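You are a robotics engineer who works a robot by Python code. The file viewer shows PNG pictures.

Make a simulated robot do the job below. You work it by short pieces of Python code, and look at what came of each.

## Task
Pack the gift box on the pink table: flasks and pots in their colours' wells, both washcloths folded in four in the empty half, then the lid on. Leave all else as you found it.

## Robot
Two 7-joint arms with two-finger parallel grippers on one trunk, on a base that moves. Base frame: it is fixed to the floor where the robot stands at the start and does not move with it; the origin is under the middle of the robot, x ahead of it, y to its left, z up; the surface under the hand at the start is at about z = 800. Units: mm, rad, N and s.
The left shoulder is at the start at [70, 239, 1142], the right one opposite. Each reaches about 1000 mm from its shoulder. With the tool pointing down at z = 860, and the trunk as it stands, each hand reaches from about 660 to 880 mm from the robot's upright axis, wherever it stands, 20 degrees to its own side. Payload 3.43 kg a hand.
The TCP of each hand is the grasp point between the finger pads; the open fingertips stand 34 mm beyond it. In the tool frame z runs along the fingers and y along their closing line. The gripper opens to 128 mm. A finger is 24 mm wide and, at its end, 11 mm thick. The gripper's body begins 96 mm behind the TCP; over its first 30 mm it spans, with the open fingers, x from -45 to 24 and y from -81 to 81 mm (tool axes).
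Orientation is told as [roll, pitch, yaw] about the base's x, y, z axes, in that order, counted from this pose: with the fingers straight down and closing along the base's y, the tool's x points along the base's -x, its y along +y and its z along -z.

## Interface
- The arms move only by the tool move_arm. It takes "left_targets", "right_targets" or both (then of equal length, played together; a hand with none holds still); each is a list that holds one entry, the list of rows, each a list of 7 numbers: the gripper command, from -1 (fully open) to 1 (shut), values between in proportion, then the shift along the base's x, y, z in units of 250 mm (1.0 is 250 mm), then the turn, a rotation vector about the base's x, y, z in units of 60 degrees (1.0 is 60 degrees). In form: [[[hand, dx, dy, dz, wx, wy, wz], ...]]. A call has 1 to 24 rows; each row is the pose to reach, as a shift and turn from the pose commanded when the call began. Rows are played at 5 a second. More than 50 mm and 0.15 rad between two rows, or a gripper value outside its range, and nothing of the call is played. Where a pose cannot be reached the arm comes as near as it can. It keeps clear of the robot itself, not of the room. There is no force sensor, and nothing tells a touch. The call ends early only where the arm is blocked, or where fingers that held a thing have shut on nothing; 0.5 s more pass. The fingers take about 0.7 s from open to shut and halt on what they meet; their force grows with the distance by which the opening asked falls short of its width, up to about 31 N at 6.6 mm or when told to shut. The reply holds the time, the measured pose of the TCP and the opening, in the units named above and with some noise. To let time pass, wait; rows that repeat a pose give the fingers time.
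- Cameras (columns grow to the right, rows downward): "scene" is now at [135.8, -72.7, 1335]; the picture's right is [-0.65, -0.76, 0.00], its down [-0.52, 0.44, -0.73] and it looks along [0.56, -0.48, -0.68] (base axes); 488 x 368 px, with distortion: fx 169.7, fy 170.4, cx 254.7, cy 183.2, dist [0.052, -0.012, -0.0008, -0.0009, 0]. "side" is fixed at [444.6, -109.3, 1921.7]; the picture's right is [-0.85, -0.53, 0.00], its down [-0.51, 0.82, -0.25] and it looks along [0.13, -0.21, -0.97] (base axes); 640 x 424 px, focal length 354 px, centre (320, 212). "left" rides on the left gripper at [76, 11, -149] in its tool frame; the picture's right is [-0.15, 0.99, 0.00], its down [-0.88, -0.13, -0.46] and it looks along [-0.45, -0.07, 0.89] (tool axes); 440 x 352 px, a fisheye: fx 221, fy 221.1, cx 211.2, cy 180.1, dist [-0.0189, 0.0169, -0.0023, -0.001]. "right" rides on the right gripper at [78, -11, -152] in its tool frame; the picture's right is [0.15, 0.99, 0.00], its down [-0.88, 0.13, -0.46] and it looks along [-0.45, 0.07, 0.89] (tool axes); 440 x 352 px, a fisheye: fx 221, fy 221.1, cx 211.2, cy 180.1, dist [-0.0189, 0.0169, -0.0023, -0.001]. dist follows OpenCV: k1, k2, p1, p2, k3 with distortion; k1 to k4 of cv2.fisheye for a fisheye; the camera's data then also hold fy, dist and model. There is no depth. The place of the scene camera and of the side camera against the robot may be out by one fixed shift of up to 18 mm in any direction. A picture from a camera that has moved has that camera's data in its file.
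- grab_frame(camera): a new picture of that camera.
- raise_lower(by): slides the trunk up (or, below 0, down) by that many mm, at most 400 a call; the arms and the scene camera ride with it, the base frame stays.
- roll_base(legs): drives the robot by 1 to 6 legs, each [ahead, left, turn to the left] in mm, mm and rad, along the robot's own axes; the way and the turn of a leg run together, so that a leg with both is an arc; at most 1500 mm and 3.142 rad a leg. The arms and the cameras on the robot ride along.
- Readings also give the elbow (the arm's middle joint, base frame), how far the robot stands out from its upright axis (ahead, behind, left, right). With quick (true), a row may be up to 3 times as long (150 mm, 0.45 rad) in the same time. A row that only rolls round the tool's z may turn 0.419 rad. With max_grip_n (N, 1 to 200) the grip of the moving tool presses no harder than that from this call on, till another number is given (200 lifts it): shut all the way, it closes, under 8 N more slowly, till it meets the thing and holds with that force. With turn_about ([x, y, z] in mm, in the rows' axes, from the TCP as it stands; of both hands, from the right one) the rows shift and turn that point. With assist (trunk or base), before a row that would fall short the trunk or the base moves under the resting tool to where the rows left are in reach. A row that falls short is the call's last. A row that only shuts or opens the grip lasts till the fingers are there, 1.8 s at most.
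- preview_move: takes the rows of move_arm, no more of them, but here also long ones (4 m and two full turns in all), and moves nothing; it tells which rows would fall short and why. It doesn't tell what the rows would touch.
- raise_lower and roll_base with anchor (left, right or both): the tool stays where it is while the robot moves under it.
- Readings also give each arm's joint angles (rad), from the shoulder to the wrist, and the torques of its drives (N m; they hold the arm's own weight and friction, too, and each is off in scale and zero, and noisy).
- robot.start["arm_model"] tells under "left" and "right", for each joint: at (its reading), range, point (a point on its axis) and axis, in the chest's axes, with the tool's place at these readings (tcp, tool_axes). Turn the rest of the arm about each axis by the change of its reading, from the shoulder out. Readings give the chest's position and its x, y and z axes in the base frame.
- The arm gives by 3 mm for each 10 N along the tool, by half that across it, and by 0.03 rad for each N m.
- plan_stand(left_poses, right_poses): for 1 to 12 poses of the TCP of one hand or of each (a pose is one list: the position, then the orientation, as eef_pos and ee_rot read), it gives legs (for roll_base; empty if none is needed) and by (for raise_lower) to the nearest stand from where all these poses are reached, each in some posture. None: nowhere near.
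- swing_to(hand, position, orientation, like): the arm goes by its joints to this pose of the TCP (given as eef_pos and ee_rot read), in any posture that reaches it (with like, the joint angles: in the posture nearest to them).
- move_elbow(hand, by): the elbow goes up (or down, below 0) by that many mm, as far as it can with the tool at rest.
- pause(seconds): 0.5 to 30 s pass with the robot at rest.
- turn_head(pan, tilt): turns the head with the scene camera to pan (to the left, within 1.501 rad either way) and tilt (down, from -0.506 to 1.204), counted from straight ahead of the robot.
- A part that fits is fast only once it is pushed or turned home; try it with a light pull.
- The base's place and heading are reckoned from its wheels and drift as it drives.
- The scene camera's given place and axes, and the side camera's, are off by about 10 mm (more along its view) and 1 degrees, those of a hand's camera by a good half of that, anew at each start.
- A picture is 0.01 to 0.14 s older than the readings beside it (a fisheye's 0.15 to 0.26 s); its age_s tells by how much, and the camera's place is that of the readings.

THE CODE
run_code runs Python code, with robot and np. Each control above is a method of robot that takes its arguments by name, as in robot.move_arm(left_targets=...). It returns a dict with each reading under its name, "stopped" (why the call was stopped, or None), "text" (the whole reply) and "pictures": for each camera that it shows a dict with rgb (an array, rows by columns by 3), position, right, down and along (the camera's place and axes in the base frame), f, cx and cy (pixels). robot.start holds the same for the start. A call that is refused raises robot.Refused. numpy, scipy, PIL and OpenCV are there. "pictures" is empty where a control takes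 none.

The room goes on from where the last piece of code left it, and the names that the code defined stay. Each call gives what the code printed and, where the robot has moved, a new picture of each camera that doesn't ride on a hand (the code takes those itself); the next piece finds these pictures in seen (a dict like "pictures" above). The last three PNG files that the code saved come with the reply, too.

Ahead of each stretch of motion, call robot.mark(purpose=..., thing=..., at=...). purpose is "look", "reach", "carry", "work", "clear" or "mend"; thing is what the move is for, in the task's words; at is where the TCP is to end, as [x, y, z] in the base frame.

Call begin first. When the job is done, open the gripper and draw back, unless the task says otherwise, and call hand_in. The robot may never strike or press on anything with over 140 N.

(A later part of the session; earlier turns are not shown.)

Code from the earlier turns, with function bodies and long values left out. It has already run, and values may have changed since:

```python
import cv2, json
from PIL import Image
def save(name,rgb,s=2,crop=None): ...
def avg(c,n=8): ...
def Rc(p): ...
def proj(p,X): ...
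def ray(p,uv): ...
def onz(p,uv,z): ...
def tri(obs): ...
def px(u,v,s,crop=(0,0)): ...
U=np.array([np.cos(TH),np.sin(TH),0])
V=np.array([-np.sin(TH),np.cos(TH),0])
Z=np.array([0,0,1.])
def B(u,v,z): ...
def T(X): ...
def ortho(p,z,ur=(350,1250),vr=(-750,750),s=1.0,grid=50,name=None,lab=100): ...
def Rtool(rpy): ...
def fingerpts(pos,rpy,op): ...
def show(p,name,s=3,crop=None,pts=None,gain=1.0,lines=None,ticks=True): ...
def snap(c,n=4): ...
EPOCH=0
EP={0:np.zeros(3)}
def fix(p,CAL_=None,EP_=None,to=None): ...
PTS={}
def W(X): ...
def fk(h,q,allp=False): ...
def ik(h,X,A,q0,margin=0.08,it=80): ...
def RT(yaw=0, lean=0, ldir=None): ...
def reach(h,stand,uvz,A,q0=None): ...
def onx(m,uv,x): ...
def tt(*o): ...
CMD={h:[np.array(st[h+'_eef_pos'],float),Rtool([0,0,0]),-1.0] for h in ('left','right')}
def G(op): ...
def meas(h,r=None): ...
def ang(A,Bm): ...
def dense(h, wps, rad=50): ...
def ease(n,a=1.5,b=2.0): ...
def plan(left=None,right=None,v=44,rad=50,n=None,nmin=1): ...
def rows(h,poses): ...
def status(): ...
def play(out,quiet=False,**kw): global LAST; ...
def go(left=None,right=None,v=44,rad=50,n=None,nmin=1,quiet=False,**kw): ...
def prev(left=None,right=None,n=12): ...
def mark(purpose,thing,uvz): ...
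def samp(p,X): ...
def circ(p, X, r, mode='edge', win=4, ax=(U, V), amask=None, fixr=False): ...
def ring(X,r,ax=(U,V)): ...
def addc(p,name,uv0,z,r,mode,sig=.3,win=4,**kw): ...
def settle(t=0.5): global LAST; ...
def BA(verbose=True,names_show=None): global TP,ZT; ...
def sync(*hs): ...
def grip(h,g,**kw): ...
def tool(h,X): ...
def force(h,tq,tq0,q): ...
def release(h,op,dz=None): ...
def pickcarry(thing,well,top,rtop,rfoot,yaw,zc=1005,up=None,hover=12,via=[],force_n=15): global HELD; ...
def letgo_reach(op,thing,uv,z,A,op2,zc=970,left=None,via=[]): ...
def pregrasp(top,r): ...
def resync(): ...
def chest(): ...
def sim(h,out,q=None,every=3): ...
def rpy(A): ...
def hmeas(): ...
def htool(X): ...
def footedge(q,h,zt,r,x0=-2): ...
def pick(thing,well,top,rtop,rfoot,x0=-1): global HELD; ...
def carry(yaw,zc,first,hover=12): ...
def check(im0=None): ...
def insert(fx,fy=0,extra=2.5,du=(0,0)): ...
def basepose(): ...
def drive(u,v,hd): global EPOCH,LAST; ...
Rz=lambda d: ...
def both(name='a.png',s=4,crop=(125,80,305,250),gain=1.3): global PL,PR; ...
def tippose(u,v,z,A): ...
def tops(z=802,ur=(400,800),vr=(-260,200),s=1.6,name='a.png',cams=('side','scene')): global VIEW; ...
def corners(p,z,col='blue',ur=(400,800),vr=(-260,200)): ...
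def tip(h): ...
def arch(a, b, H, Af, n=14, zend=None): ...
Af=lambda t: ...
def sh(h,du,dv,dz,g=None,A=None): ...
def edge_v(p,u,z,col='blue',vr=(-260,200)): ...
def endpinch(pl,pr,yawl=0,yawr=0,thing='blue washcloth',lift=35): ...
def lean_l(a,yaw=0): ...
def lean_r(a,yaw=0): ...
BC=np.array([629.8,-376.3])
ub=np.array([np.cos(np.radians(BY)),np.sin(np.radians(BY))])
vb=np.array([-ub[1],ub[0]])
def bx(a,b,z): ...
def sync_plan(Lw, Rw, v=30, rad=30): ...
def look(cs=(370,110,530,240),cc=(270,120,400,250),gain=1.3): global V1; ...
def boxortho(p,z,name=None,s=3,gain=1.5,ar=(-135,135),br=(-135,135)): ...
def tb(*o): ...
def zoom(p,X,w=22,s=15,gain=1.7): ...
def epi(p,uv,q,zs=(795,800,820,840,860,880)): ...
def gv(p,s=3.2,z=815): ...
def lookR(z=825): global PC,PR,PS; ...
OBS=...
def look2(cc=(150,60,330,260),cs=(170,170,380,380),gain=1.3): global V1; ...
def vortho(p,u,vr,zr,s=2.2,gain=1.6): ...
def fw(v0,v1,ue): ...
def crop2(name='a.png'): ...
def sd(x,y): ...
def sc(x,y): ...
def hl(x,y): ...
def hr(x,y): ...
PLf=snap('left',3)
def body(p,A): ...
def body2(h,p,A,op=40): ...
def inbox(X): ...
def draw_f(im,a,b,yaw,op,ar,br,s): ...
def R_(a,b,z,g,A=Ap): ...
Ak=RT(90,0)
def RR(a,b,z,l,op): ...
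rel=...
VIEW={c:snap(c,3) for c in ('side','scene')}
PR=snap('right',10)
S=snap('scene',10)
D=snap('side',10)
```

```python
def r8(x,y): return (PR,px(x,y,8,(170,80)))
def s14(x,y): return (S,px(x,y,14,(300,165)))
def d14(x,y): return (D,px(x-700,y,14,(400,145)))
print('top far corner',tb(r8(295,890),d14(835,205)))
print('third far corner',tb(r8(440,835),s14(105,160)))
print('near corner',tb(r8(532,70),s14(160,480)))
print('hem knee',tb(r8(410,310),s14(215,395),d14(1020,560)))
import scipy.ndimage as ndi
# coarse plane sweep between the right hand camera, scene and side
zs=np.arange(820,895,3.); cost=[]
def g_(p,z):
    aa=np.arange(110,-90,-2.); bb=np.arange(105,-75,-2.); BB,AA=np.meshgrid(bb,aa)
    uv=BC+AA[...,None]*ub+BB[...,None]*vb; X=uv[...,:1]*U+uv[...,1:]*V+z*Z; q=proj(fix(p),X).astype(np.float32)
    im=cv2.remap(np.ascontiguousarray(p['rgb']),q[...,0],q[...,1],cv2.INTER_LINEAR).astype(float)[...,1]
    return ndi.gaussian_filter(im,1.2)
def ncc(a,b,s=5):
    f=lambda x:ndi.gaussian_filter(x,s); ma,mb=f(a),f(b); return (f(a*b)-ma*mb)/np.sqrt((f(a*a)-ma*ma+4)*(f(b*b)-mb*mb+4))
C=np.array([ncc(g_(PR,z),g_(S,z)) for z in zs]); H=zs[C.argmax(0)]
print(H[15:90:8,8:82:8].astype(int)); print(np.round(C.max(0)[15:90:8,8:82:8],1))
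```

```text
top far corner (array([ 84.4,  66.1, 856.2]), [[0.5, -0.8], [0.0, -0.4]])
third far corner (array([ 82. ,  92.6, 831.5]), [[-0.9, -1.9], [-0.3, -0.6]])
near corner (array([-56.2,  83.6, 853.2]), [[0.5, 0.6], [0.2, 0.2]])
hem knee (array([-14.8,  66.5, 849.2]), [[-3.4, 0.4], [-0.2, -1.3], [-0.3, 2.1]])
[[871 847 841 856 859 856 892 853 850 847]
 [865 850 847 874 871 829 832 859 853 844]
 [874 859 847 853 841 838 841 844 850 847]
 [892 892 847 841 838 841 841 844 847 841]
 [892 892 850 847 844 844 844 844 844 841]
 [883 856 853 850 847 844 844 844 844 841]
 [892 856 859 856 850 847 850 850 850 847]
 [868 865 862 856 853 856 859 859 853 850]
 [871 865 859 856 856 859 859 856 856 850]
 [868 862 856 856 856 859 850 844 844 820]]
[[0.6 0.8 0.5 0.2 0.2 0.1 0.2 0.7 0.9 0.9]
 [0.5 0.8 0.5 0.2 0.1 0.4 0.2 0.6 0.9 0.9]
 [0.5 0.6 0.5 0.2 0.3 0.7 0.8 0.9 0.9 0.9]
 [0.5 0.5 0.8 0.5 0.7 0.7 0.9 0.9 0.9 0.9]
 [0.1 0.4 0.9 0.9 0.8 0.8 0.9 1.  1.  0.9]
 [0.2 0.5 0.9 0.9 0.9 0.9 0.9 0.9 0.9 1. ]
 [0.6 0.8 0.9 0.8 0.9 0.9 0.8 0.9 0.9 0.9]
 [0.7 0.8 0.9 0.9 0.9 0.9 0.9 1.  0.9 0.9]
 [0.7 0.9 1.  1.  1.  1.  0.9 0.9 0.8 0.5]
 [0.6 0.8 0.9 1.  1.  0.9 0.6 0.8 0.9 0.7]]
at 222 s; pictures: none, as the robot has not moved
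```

```python
Image.fromarray(np.hstack([ortho(fix(p),0,(-700,1300),(-1500,900),0.3,200,None,200) for p in (D,S)])).save('a.png')
print(EP, len(OBS), {k:np.round(T(v),1).tolist() for k,v in PTS.items()})
```

```text
{0: array([0., 0., 0.]), 1: array([ 4.7,  5.1, -7.4]), 2: array([1.6, 1.7, 1.9]), 3: array([2.2, 0.9, 3.3]), 4: array([2.2, 0.9, 3.3])} 156 {'blue_fl': [733.9, 124.6, 802.0], 'blue_fr': [747.2, -177.1, 802.7], 'blue_nl': [429.3, 116.4, 798.5], 'blue_nr': [442.4, -184.1, 803.8], 'blue_well': [692.7, -535.4, 840.5], 'bluepot_top': [959.9, -35.5, 843.7], 'box_fr_top': [737.8, -646.5, 892.8], 'box_nl_bot': [515.7, -256.8, 795.2], 'box_nl_top': [514.4, -250.2, 892.8], 'g1': [566.3, 261.8, 804.8], 'g2': [593.8, 450.6, 869.4], 'knob_top': [865.0, 372.2, 835.8], 'lid_fr': [987.6, 185.7, 808.3], 'lid_nr': [741.7, 183.4, 808.4], 'or_well': [620.7, -530.8, 840.5], 'pur_well': [589.2, -598.9, 840.5], 'red_top': [685.6, 267.7, 862.4], 'red_well': [697.0, -606.0, 840.5], 'tab_nl': [403.6, 668.9, 795.1], 'teal_top': [917.2, -135.4, 861.6], 'yel_well': [643.2, -602.4, 840.5], 'box_fl_top': [762.2, -267.0, 892.8], 'box_nr_top': [489.8, -631.7, 892.8], 'card_bl': [967.4, -210.2, 802.9], 'pur_top': [807.3, -371.3, 860.5], 'teal_well': [535.1, -595.5, 840.5], 'wh_well': [548.8, -526.1, 840.5], 'white_top': [845.4, -260.9, 843.7], 'yel_top': [897.2, -328.1, 863.6], 'lid_nl': [739.6, 561.3, 808.4], 'or_top': [1079.7, 387.4, 843.7], 'lid_fl': [989.0, 563.2, 808.4], 'tab_fl': [1182.6, 668.8, 795.2], 'tab_nr': [405.1, -691.4, 795.2]}
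at 222 s; pictures: a.png
```

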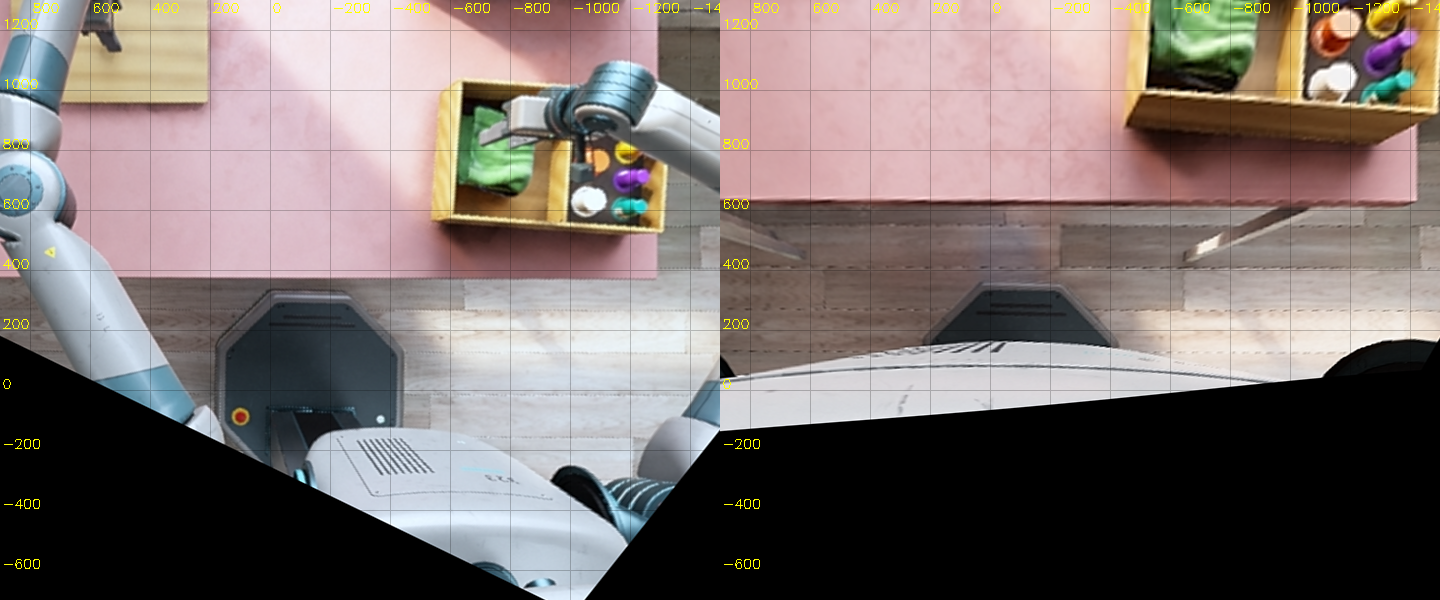

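```python
PL4=snap('left',8); PR4=PR; S4=S; D4=D
HD=-24.0; u0,v0,h0=basepose(); dth=HD-h0
def rot2(p,deg): c,s=np.cos(np.radians(deg)),np.sin(np.radians(deg)); d=np.array(p)-[u0,v0]; return np.array([u0+c*d[0]-s*d[1],v0+s*d[0]+c*d[1]])
pp=rot2((545,-735),-dth); Apk=lean_r(30,-4-dth)
out=plan(right=[tippose(680,-385,965,lean_r(14,5)),tippose(pp[0],pp[1],962,Apk)],v=44); print(pp,len(out['right'])); sim('right',out)
```

```text
[ 756.5 -492.6] 7
0 [ 647.8 -333.   973.7] [1.31, 0.79, -1.4, 1.84, 1.44, -1.51, 1.06] 0.0 0.0 elbow [ 442.5 -625.3 1205.5]
3 [ 713.1 -439.1  995.4] [1.3, 0.87, -1.3, 1.41, 1.73, -1.5, 0.3] 0.1 0.0 elbow [ 418.5 -650.8 1212.5]
6 [ 762.1 -508.6  991.4] [1.33, 0.72, -1.27, 0.81, 1.85, -1.69, -0.27] 0.1 0.0 elbow [ 463.7 -602.7 1212.1]
at 222 s; pictures: none, as the robot has not moved
```

```python
mark('clear','green washcloth',T(out['right'][-1][0]))
play(out,quiet=True)
D4b=snap('side',10); S4b=snap('scene',10); PR4b=snap('right',8)
mark('reach','lid',T(CMD['left'][0]))
keepL=list(CMD['left'])
LAST=robot.roll_base(legs=[[0,0,float(np.radians(dth))]],anchor='left')
EP[EPOCH+1]=EP[EPOCH].copy(); EPOCH+=1
print(LAST['stopped'], LAST['text'][:300])
for k in ('left','right'): CMD[k][0],CMD[k][1]=meas(k)
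print('base',np.array(basepose()),'left drift',CMD['left'][0]-keepL[0],ang(CMD['left'][1],keepL[1])); status()
PL5=snap('left',8); PR5=snap('right',8); S5=snap('scene',10); D5=snap('side',10)
Image.fromarray(np.hstack([show(PL5,None,2,gain=1.2),show(PR5,None,2,gain=1.2)])).save('a.png')
```

```text
None clock: 228.9
left_eef_pos: [885.3, -167.2, 958.8]
left_ee_rot: [0.0, 0.002, 1.002]
left_opening: 60.1
left_joint angles: [1.471, 1.353, -1.691, 1.271, -1.525, 1.351, -1.234]
left_joint torques: [16.27, 0.48, 9.97, -0.73, 0.32, -0.02, -0.33]
left_elbow: [653.0, 75.0, 1268.0]
right_eef_pos: [55.9, -92
base [  68.8 -101.1  -24.5] left drift [ 0.2 -5.7 -0.2] 0.007088312123272641
left uvz [838.2 330.3 958.8] err [0. 0. 0.] rot err 0.000 open 60.1 q [1.471, 1.353, -1.691, 1.271, -1.525, 1.351, -1.234] tq [16.27, 0.48, 9.97, -0.73, 0.32, -0.02, -0.33]
right uvz [ 539.9 -752.5  991.9] err [0. 0. 0.] rot err 0.000 open 39.4 q [1.323, 0.731, -1.251, 0.838, 1.838, -1.695, -0.246] tq [25.82, 2.99, 7.67, 3.08, 0.48, -0.36, -0.02]
clock 228.9 chest [6.4, -122.4, 1283.8] stopped None
at 229 s; pictures: scene, side, a.png
```

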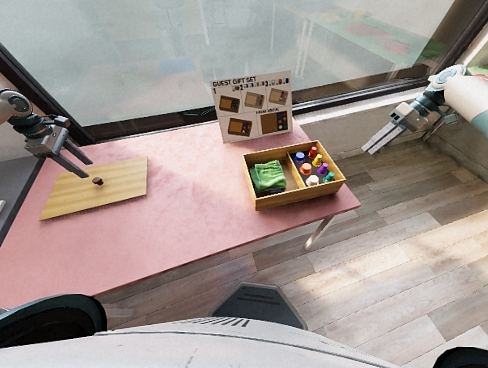

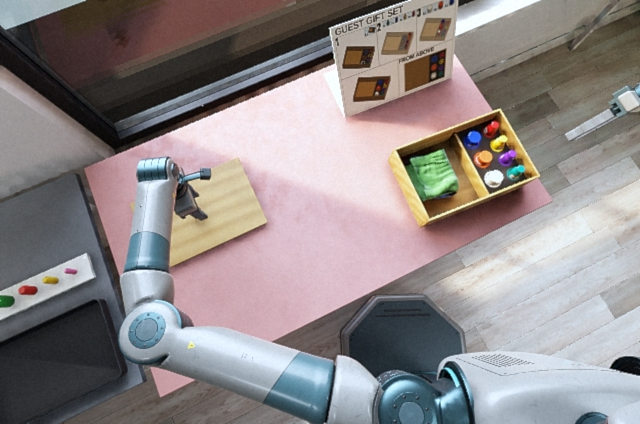

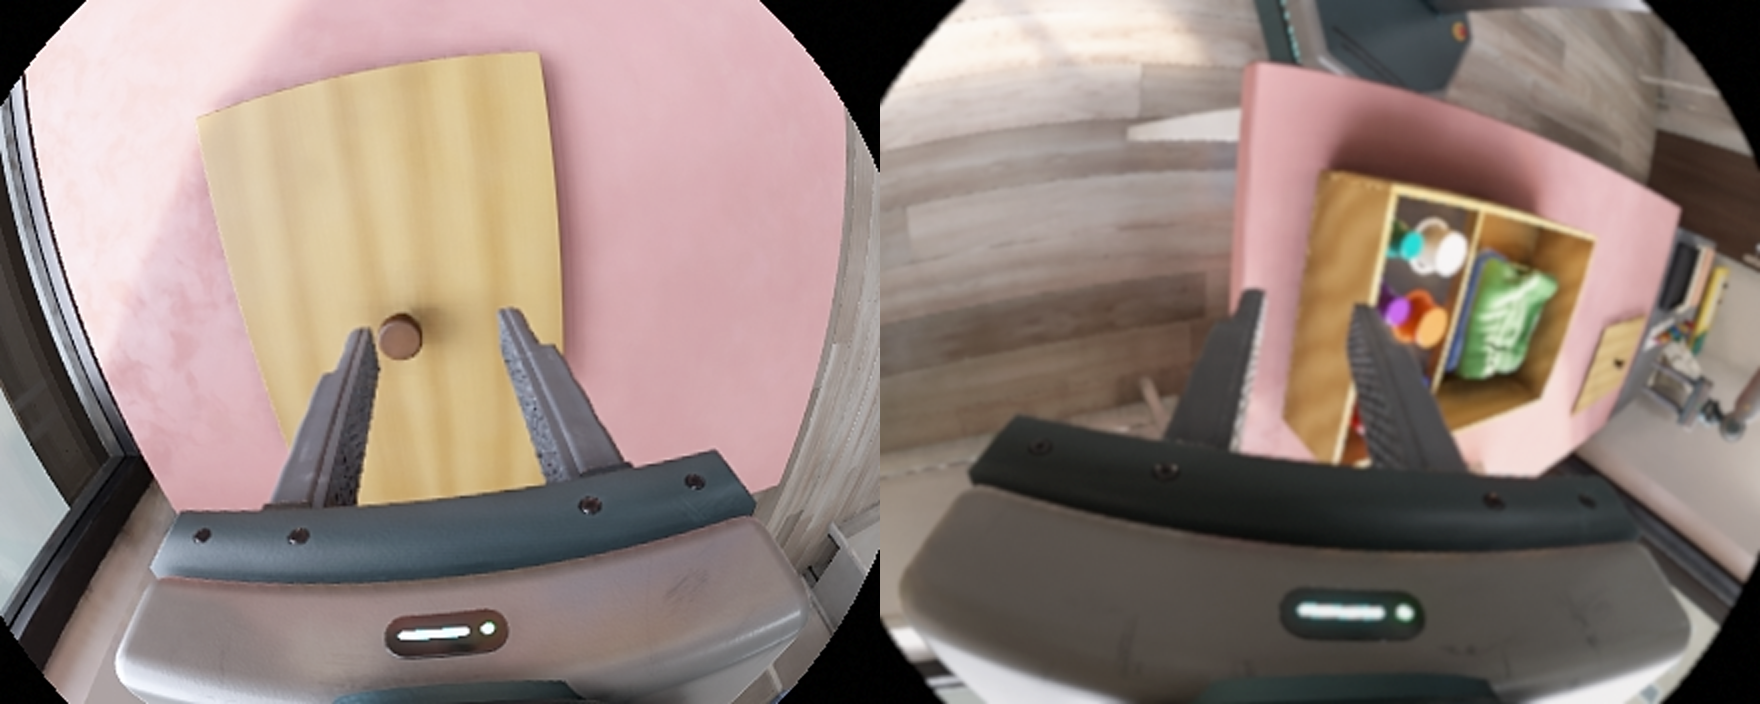

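```python
def rectpts(c,yaw,ha,hb,z,side,t,off):
    e1=np.array([np.cos(np.radians(yaw)),np.sin(np.radians(yaw))]); e2=np.array([-e1[1],e1[0]])
    n,tn,h,L={'n':(-e1,e2,ha,hb),'f':(e1,e2,ha,hb),'l':(e2,e1,hb,ha),'r':(-e2,e1,hb,ha)}[side]
    uv=np.array(c)+n*(h+off)[None,:,None]+tn*(t*L)[:,None,None]
    return uv[...,:1]*U+uv[...,1:]*V+z*Z
def strips(pics,c,yaw,ha,hb,z,name='a.png',w=16,s=4):
    rows_=[]
    for p in pics:
        q=fix(p); r=[]
        for side in 'nflr':
            X=rectpts(c,yaw,ha,hb,z,side,np.linspace(-1.08,1.08,350),np.arange(-w,w,1/s)); uv=proj(q,X).astype(np.float32)
            im=cv2.remap(np.ascontiguousarray(p['rgb']),uv[...,0],uv[...,1],cv2.INTER_CUBIC).transpose(1,0,2).copy()
            im[w*s,::8]=(255,0,0); im[w*s,1::8]=(255,0,0); cv2.putText(im,p['cam']+' '+side,(3,12),0,.45,(0,255,255),1); r.append(np.pad(im,((2,2),(2,2),(0,0))))
        rows_.append(np.hstack(r))
    Image.fromarray(np.vstack(rows_)).save(name)
def TW(n): return T(W(PTS[n]))
bc=np.mean([TW(n) for n in ('box_nl_top','box_fl_top','box_nr_top','box_fr_top')],0); lc=np.mean([TW(n) for n in ('lid_nl','lid_fl','lid_nr','lid_fr')],0); print(bc,lc)
strips([D4b,D5,S4b,S5,PR4b,PR5,PLf],bc[:2],-3.75,124.5,190.5,892.8,'a.png')
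strips([D5,S4b,S5,PL4,PL5],lc[:2],-0.3,124,189.5,808.4,'b.png')
```

```text
[ 623.2 -452.8  892.8] [864.3 368.7 808.3]
at 229 s; pictures: a.png, b.png
```

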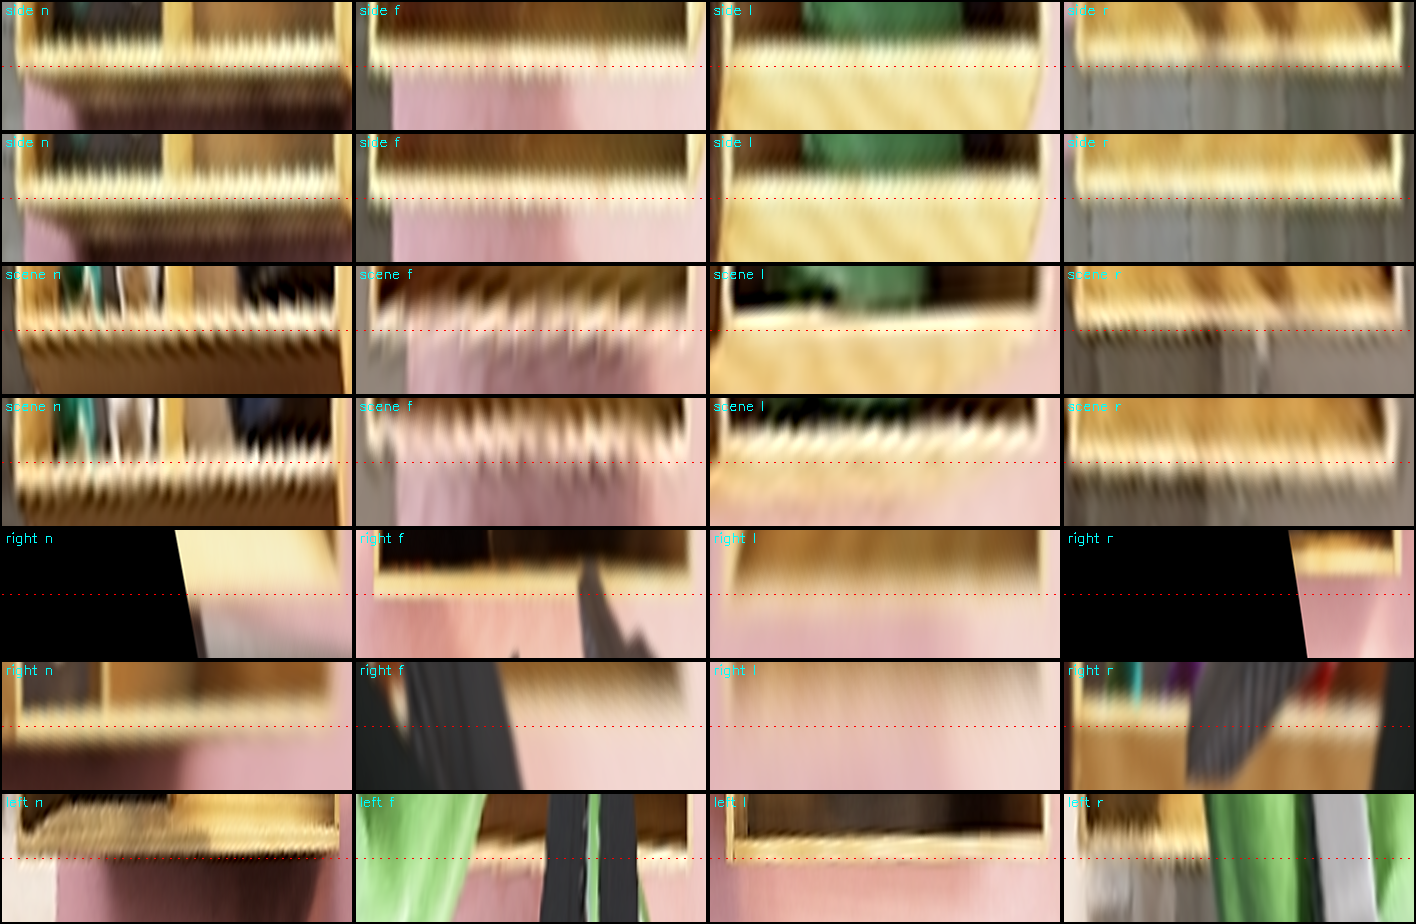

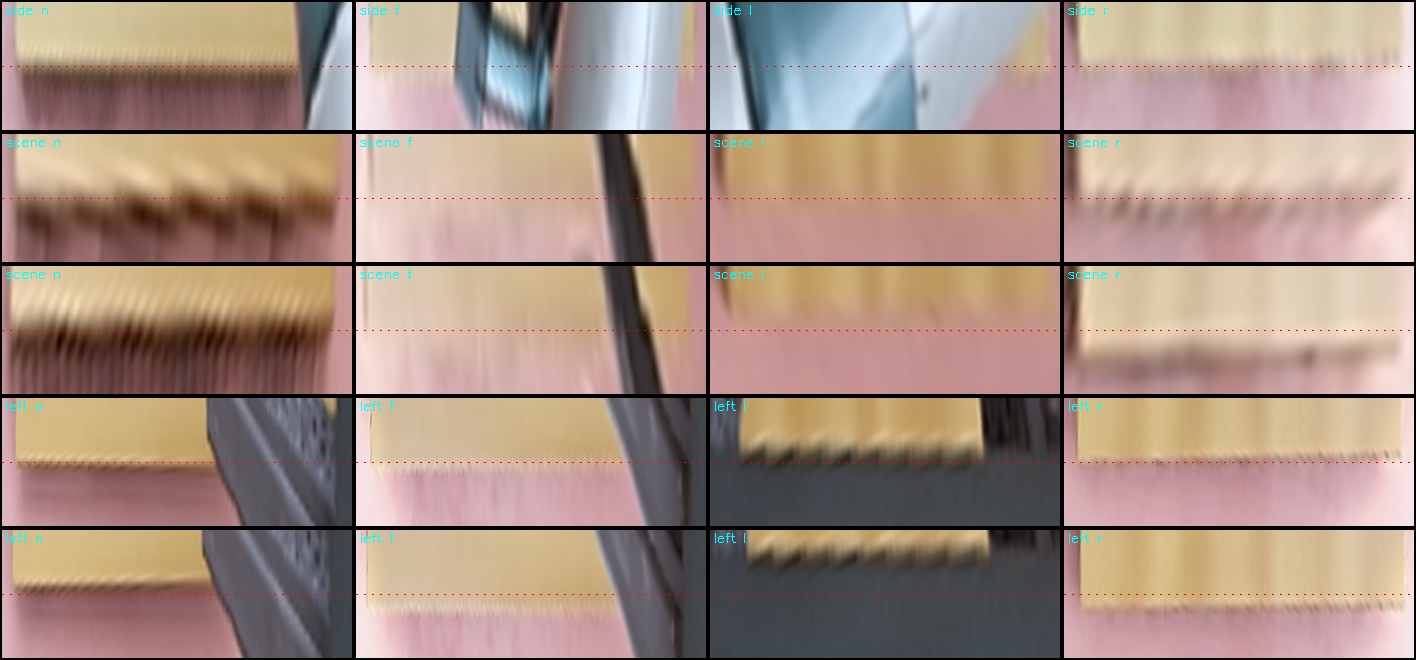

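```python
def edges(p,c,yaw,ha,hb,z,side,tr=(-.9,.9),w=7,n=24,chan=None,mode='step',lin=True,pol=None):
    # offsets (mm, outward) of the edge along one side; returns t, offset, strength, pixel
    q=fix(p); off=np.arange(-w,w+.01,.2); ts=np.linspace(tr[0],tr[1],n+1); res=[]
    for a,b in zip(ts[:-1],ts[1:]):
        t=np.linspace(a,b,24); col=samp(q,rectpts(c,yaw,ha,hb,z,side,t,off))
        if lin: col=(col/255.)**2.2
        col=col.mean(0)
        if mode=='step':
            g=np.gradient(col,axis=0); g=np.linalg.norm(g,axis=1) if chan is None else np.clip(g@np.array(chan),0,None)
        else: g=col.sum(1)-col.sum(1).min()
        k=g.argmax(); m=g[k]; wt=np.clip(g/m-.5,0,1); lab=ndi.label(wt>0)[0]; wt=wt*(lab==lab[k]); d=(wt*off).sum()/wt.sum()
        res.append(((a+b)/2,d,m,*proj(q,rectpts(c,yaw,ha,hb,z,side,np.array([(a+b)/2]),np.array([d]))[0,0])))
    return np.array(res)
def linefit(e):
    A=np.c_[np.ones(len(e)),e[:,0]]; w=np.ones(len(e))
    for k in range(8):
        s=np.linalg.lstsq(A*w[:,None],e[:,1]*w,rcond=None)[0]; r=e[:,1]-A@s; w=1/np.sqrt(1+(r/.4)**2)
    return np.round(s,2),round(float(np.median(abs(r))),2)
for nm,p in (('PL4',PL4),('PL5',PL5)):
    for side,tr in (('n',(-.95,.15)),('f',(-.95,.4)),('r',(-.92,.92))):
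        print(nm,side,linefit(edges(p,lc[:2],-0.3,124,189.5,808.4,side,tr,chan=(0,-1,0))))
    X,r,e=circ(fix(p),W(PTS['knob_top']) if nm=='PL4' else B(867,365,835.8),14.5,'edge',5,amask=lambda a:(a<200)|(a>340)); print(nm,'knob',T(X),r,e)
    X2,r2,e=circ(fix(p),X,r,'edge',3); print(nm,'knob all',T(X2),r2,e)
    if nm=='PL5': pts=ring(X,r)
Image.fromarray(np.hstack([show(PL5,None,14,(175,145,225,195),gain=1.2),show(PL5,None,14,(175,145,225,195),pts=pts,gain=1.2)])).save('a.png')
```

```text
PL4 n (array([0.3, 0.7]), 0.07)
PL4 f (array([ 1.8, -0.2]), 0.18)
PL4 r (array([-1.5, -1.1]), 0.12)
PL4 knob [865.4 368.7 835.8] 17.460963157150974 0.29779290575803247
PL4 knob all [865.2 368.4 835.8] 17.605445805273135 0.6156899993931569
PL5 n (array([-3.6, -1.2]), 0.12)
PL5 f (array([4.9, 0.6]), 0.2)
PL5 r (array([ 2.5, -0.5]), 0.06)
PL5 knob [868.7 364.1 835.8] 17.436659344807733 0.44265170453759545
PL5 knob all [868.4 363.9 835.8] 17.485774668606457 0.6708292384682315
at 229 s; pictures: a.png
```

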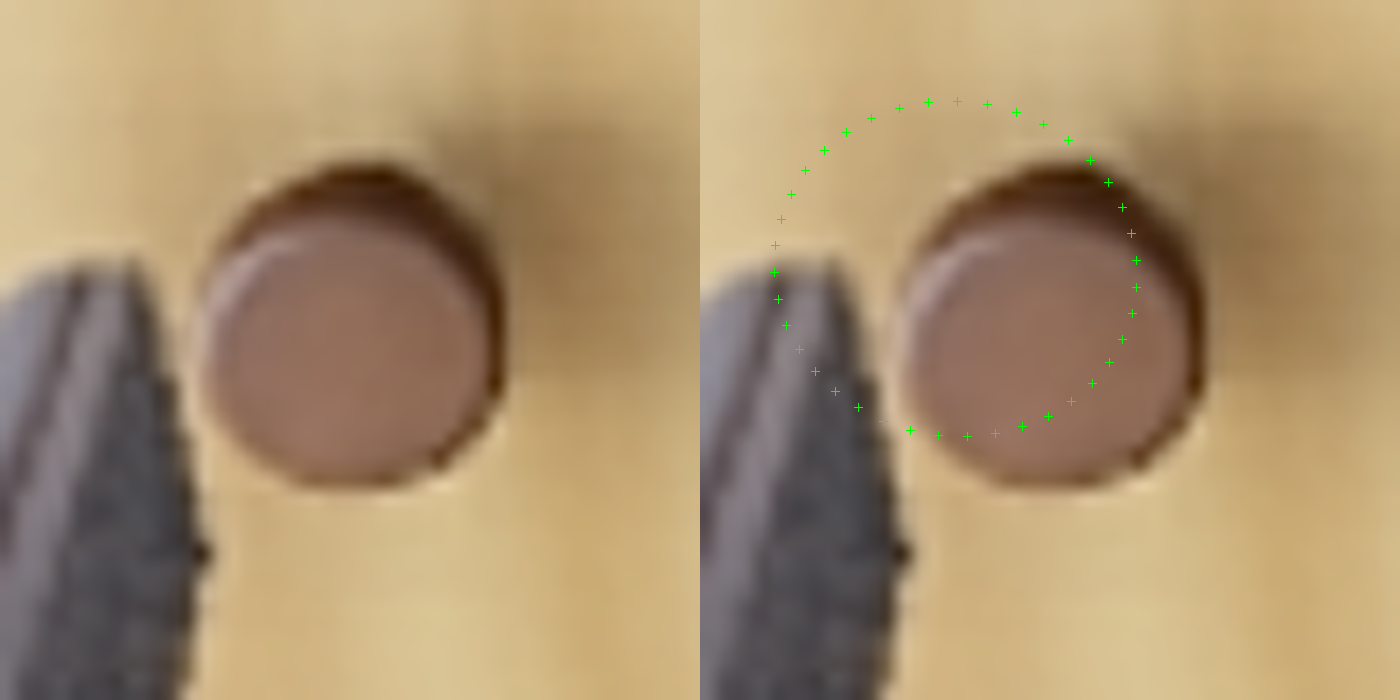

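```python
print(T(onz(fix(PL5),px(350,350,14,(175,145)),835.8)))
Image.fromarray(np.hstack([ortho(fix(p),835.8,(835,900),(332,397),10,5,None,10) for p in (PL4,PL5)])).save('a.png')
```

```text
[867.6 365.6 835.8]
at 229 s; pictures: a.png
```

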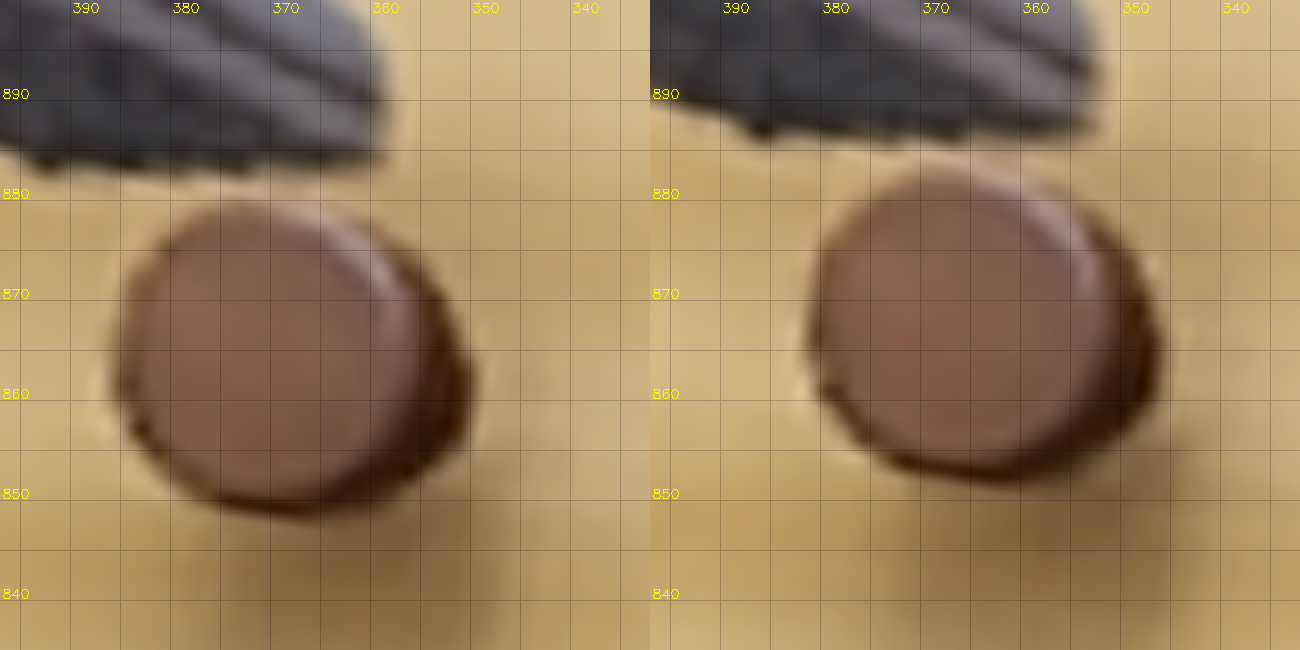

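```python
KN=np.array([868.3,366.2])
out=plan(left=[tippose(866,364,880,Ak)+(G(54),),tippose(*KN,850,Ak)+(G(52),),tippose(*KN,817,Ak)+(G(52),)],v=26,rad=20)
out['left']+=[out['left'][-1]]
mark('reach','lid',T(out['left'][-1][0])); play(out); print(tip('left'))
PLa=snap('left',4); tq_free=LAST['left_joint torques']
show(PLa,'a.png',3,gain=1.2);
```

```text
left uvz [868.3 366.4 851.2] err [0.  0.2 0.2] rot err 0.003 open 53.0 q [1.236, 1.19, -1.686, 0.89, -1.388, 1.157, -1.473] tq [18.45, 6.72, 7.93, -2.15, 0.26, -0.21, -0.23]
right uvz [ 540.  -752.6  991.9] err [ 0.1 -0.1  0. ] rot err 0.000 open 39.4 q [1.323, 0.731, -1.251, 0.84, 1.838, -1.693, -0.244] tq [25.18, 3.16, 8.13, 3.04, 0.5, -0.36, -0.05]
clock 230.7 chest [6.4, -122.7, 1283.8] stopped None
[868.3 366.3 817.2]
at 231 s; pictures: scene, side, a.png
```

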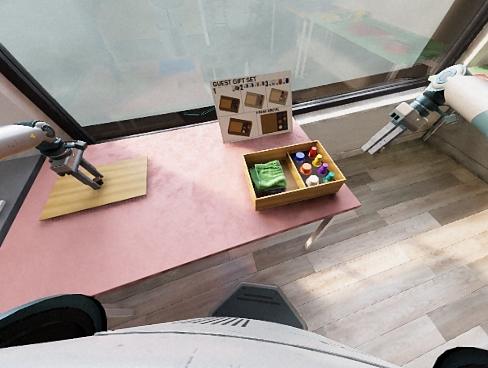

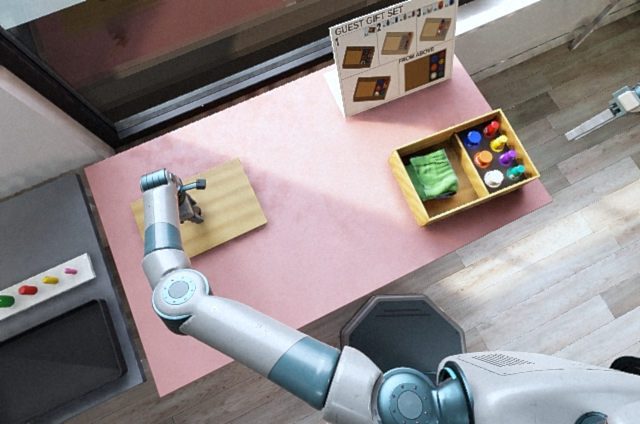

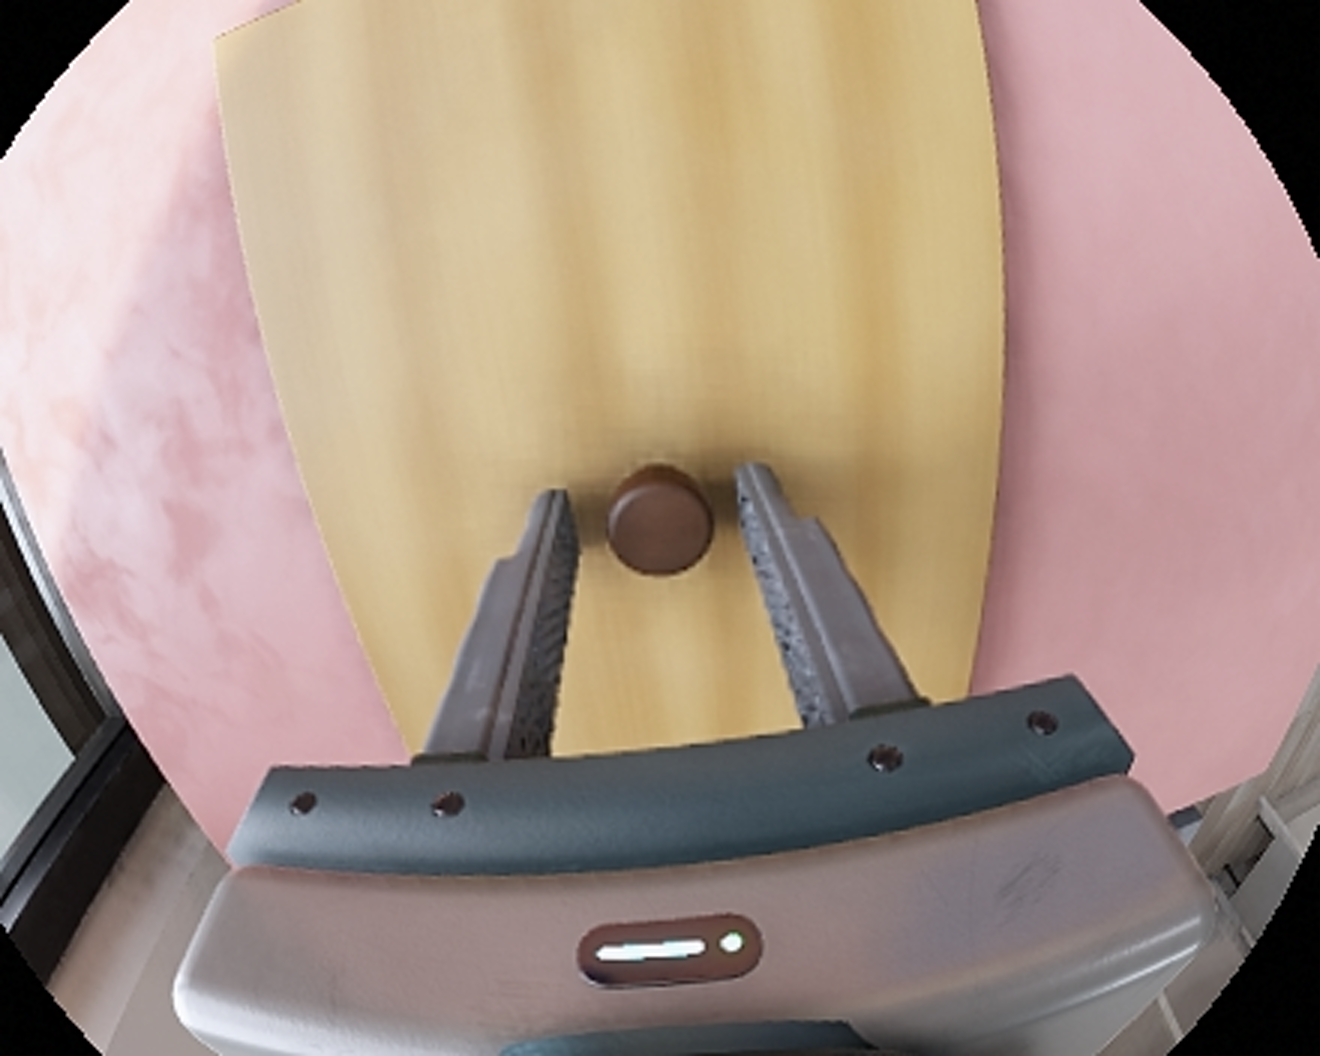

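```python
mark('reach','lid',T(CMD['left'][0])); grip('left',1.0,quiet=True); print('opening',LAST['left_opening'])
PLg=snap('left',6); Ag=meas('left')[1]; pg=meas('left')[0]
assert 24<LAST['left_opening']<34
BCN=np.array([621.5,-456.0]); Ab=RT(90-3.65,0)
out=plan(left=[((862,350,935),RT(90,0)),((790,110,1003),RT(89,0)),((BCN[0]+4,BCN[1]+14,1003),Ab),((*BCN,963),Ab)],v=40,rad=60)
out['left']+=[out['left'][-1]]
print(len(out['left']),[tuple(np.round(T(o[0])[1:]).astype(int).tolist()) for o in out['left']]); sim('left',out,every=8);
```

```text
opening 31.2
27 [(364, 864), (354, 901), (332, 931), (299, 949), (263, 960), (227, 970), (192, 980), (156, 990), (119, 998), (82, 1002), (45, 1003), (8, 1003), (-29, 1003), (-66, 1003), (-103, 1003), (-141, 1003), (-178, 1003), (-215, 1003), (-252, 1003), (-289, 1003), (-326, 1003), (-364, 1003), (-401, 1003), (-436, 995), (-453, 972), (-456, 963), (-456, 963)]
0 [867.4 363.8 863.7] [1.26, 1.2, -1.69, 0.92, -1.41, 1.18, -1.44] 0.3 0.0 elbow [ 552.3  371.7 1222.7]
8 [792.8 119.2 997.6] [1.54, 1.19, -1.66, 1.68, -1.6, 1.46, -0.67] 0.0 0.0 elbow [ 563.6  364.8 1273. ]
16 [ 704.2 -177.8 1003. ] [1.54, 0.65, -1.65, 1.75, -1.61, 1.49, -0.09] 0.0 0.0 elbow [ 656.5  155.7 1268.9]
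24 [ 622.4 -452.8  972.1] [1.49, -0.0, -1.65, 1.18, -1.62, 1.47, -0.02] 0.0 0.0 elbow [ 605.3 -116.9 1244. ]
26 [ 621.5 -456.   963. ] [1.47, -0.01, -1.66, 1.16, -1.63, 1.46, -0.02] 0.1 0.0 elbow [ 602.6 -120.6 1238.6]
at 232 s; pictures: scene, side
```

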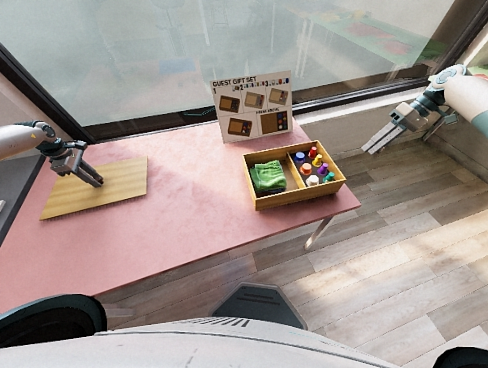

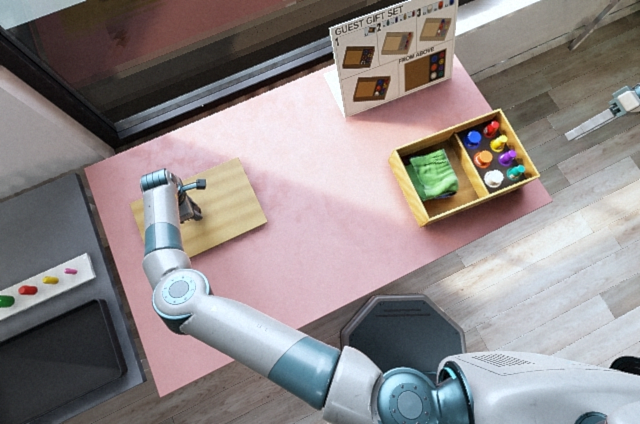

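```python
out=plan(left=[((862,350,935),RT(90,0)),((790,110,1003),RT(89,0)),((BCN[0]+6,BCN[1]+22,1003),Ab),((*BCN,974),Ab)],v=43,rad=60)
out['left']+=[out['left'][-1]]; print(len(out['left']))
mark('carry','lid',T(out['left'][-1][0])); play(out)
PLh=snap('left',8); PRh=snap('right',10); Sh=snap('scene',10); Dh=snap('side',10); tq_h=np.array(LAST['left_joint torques'])
Image.fromarray(np.hstack([show(PLh,None,2,gain=1.2),show(PRh,None,2,gain=1.2)])).save('a.png')
Image.fromarray(np.hstack([show(PLg,None,2,gain=1.2),cv2.resize(np.clip(128+3*(PLh['rgb'].astype(int)-PLg['rgb']),0,255).astype(np.uint8),None,fx=2,fy=2)])).save('b.png')
```

```text
25
left uvz [ 621.6 -456.4  974.3] err [ 0.1 -0.4  0.3] rot err 0.004 open 31.2 q [1.503, 0.007, -1.655, 1.206, -1.609, 1.466, 0.003] tq [33.56, -1.78, 11.51, 0.49, 0.29, -0.06, -0.27]
right uvz [ 539.5 -754.3  991. ] err [-0.4 -1.8 -0.9] rot err 0.002 open 39.4 q [1.326, 0.737, -1.25, 0.853, 1.84, -1.695, -0.234] tq [25.2, 3.27, 8.11, 3.46, 0.49, -0.34, -0.02]
clock 239.0 chest [4.4, -125.9, 1281.2] stopped None
at 239 s; pictures: scene, side, a.png, b.png
```

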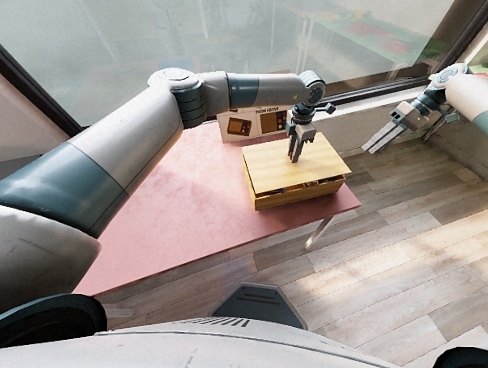

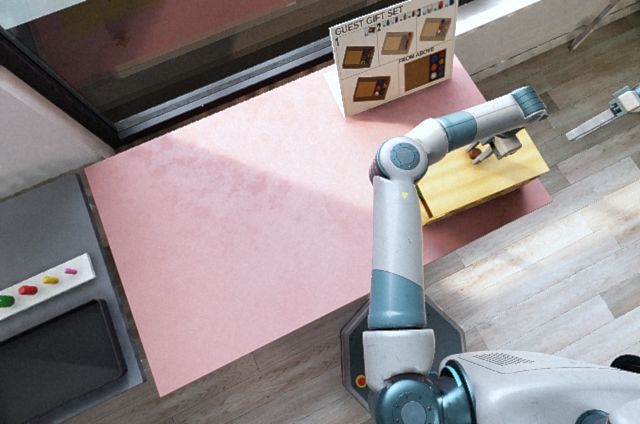

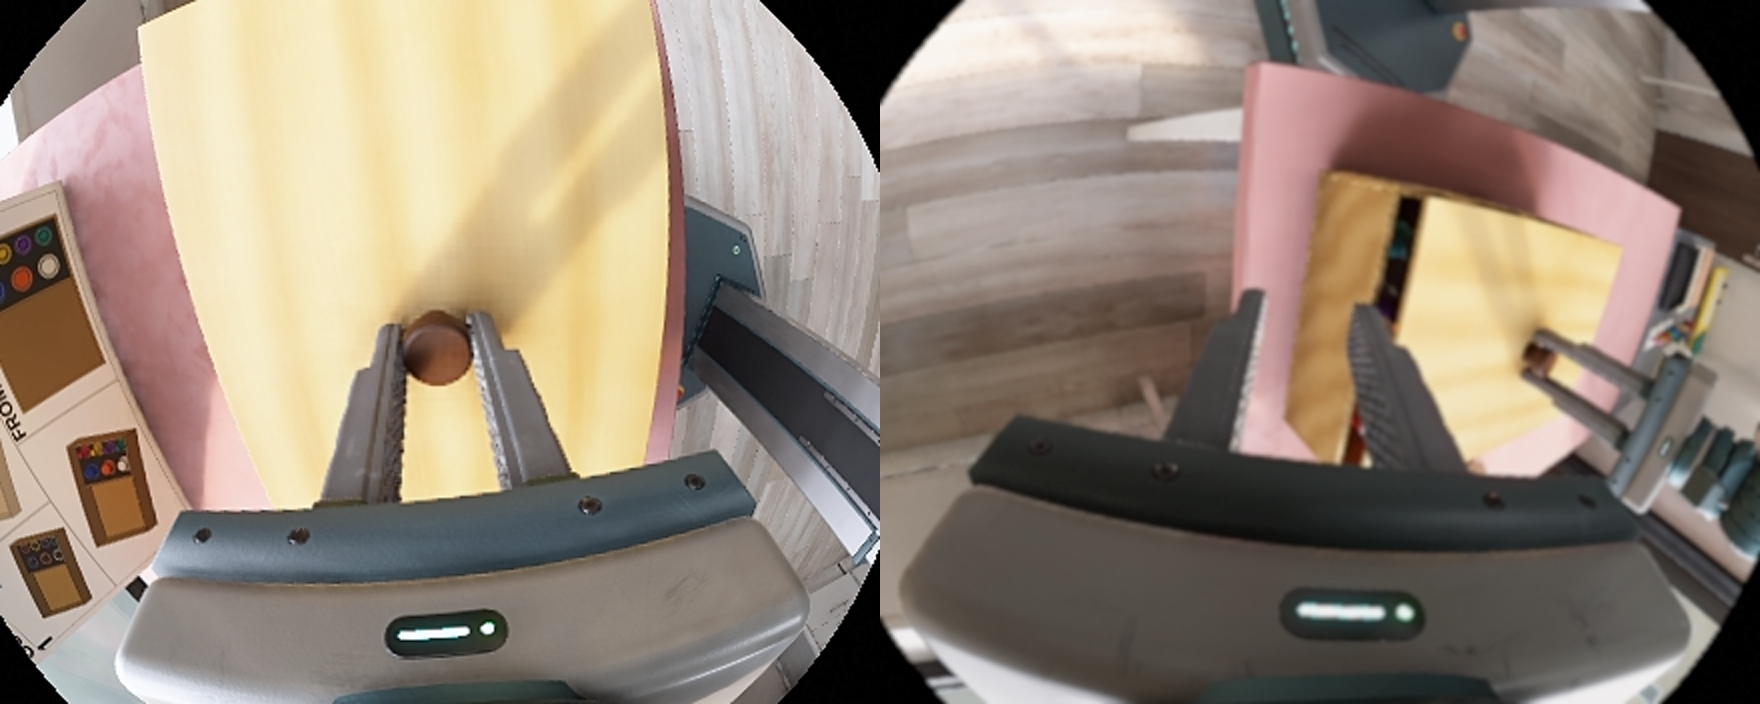

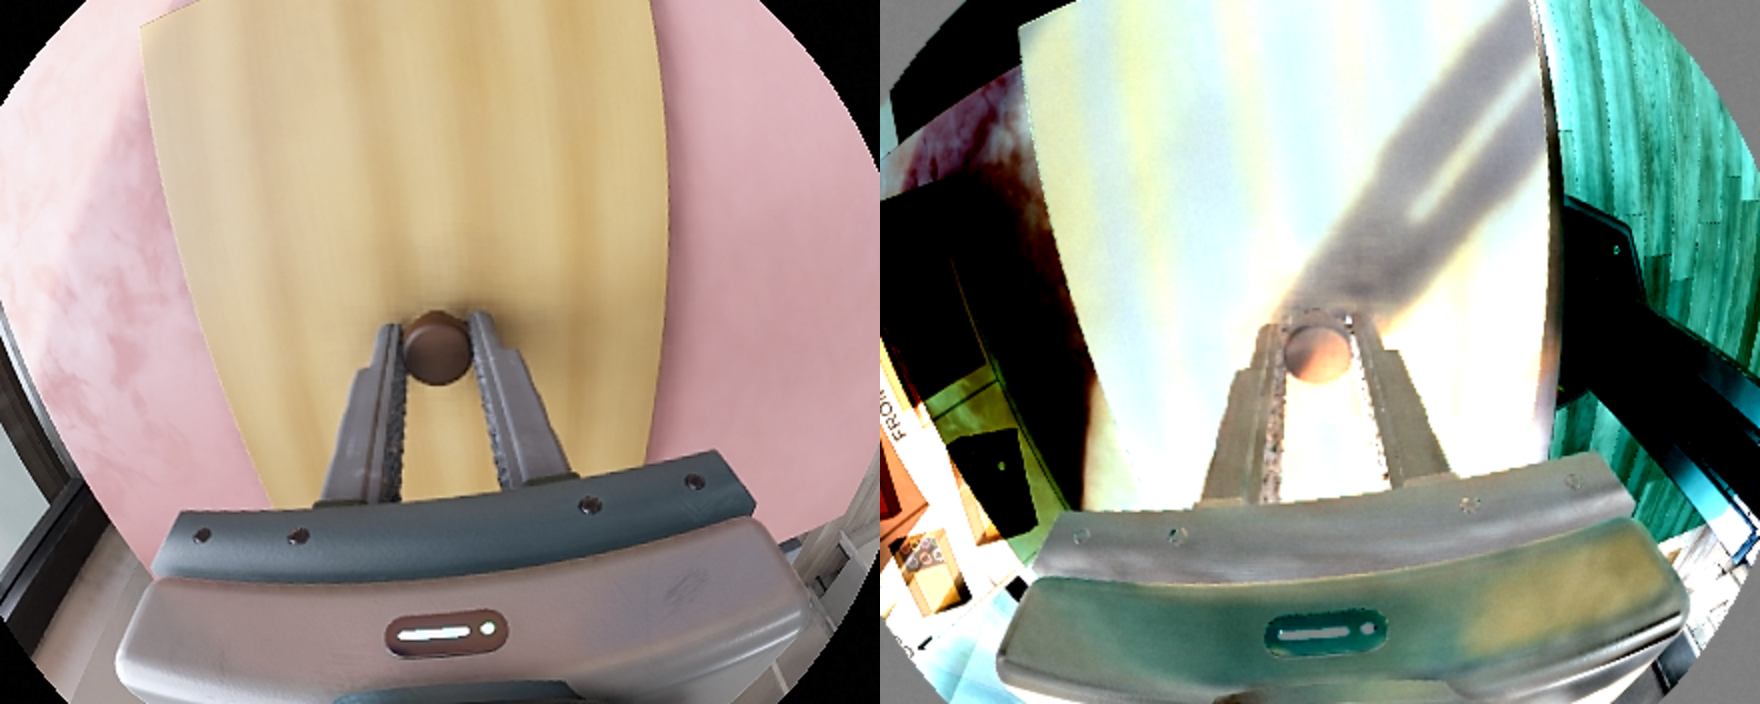

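```python
Pb=B(68.8,-101.1,0)[:2]; th=6.1e-3; Rz2=lambda a:np.array([[np.cos(a),-np.sin(a)],[np.sin(a),np.cos(a)]])
EP[5]=np.r_[EP[4][:2]+Rz2(EP[4][2]/1000)@(Pb-Rz2(th)@Pb),EP[4][2]+th*1000]
bc5=np.mean([TW(n) for n in ('box_nl_top','box_fl_top','box_nr_top','box_fr_top')],0); print(bc5)
strips([D5,S5,PR5],bc5[:2],-4.1,124.5,190.5,892.8,'a.png',w=16,s=5)
strips([Dh,Sh,PRh,PLh],bc5[:2],-4.1,124.5,190.5,931.4,'b.png',w=16,s=5)
show(PRh,'c.png',8,(205,70,385,200),gain=1.4);
```

```text
[ 621.1 -456.2  892.8]
at 239 s; pictures: a.png, b.png, c.png
```

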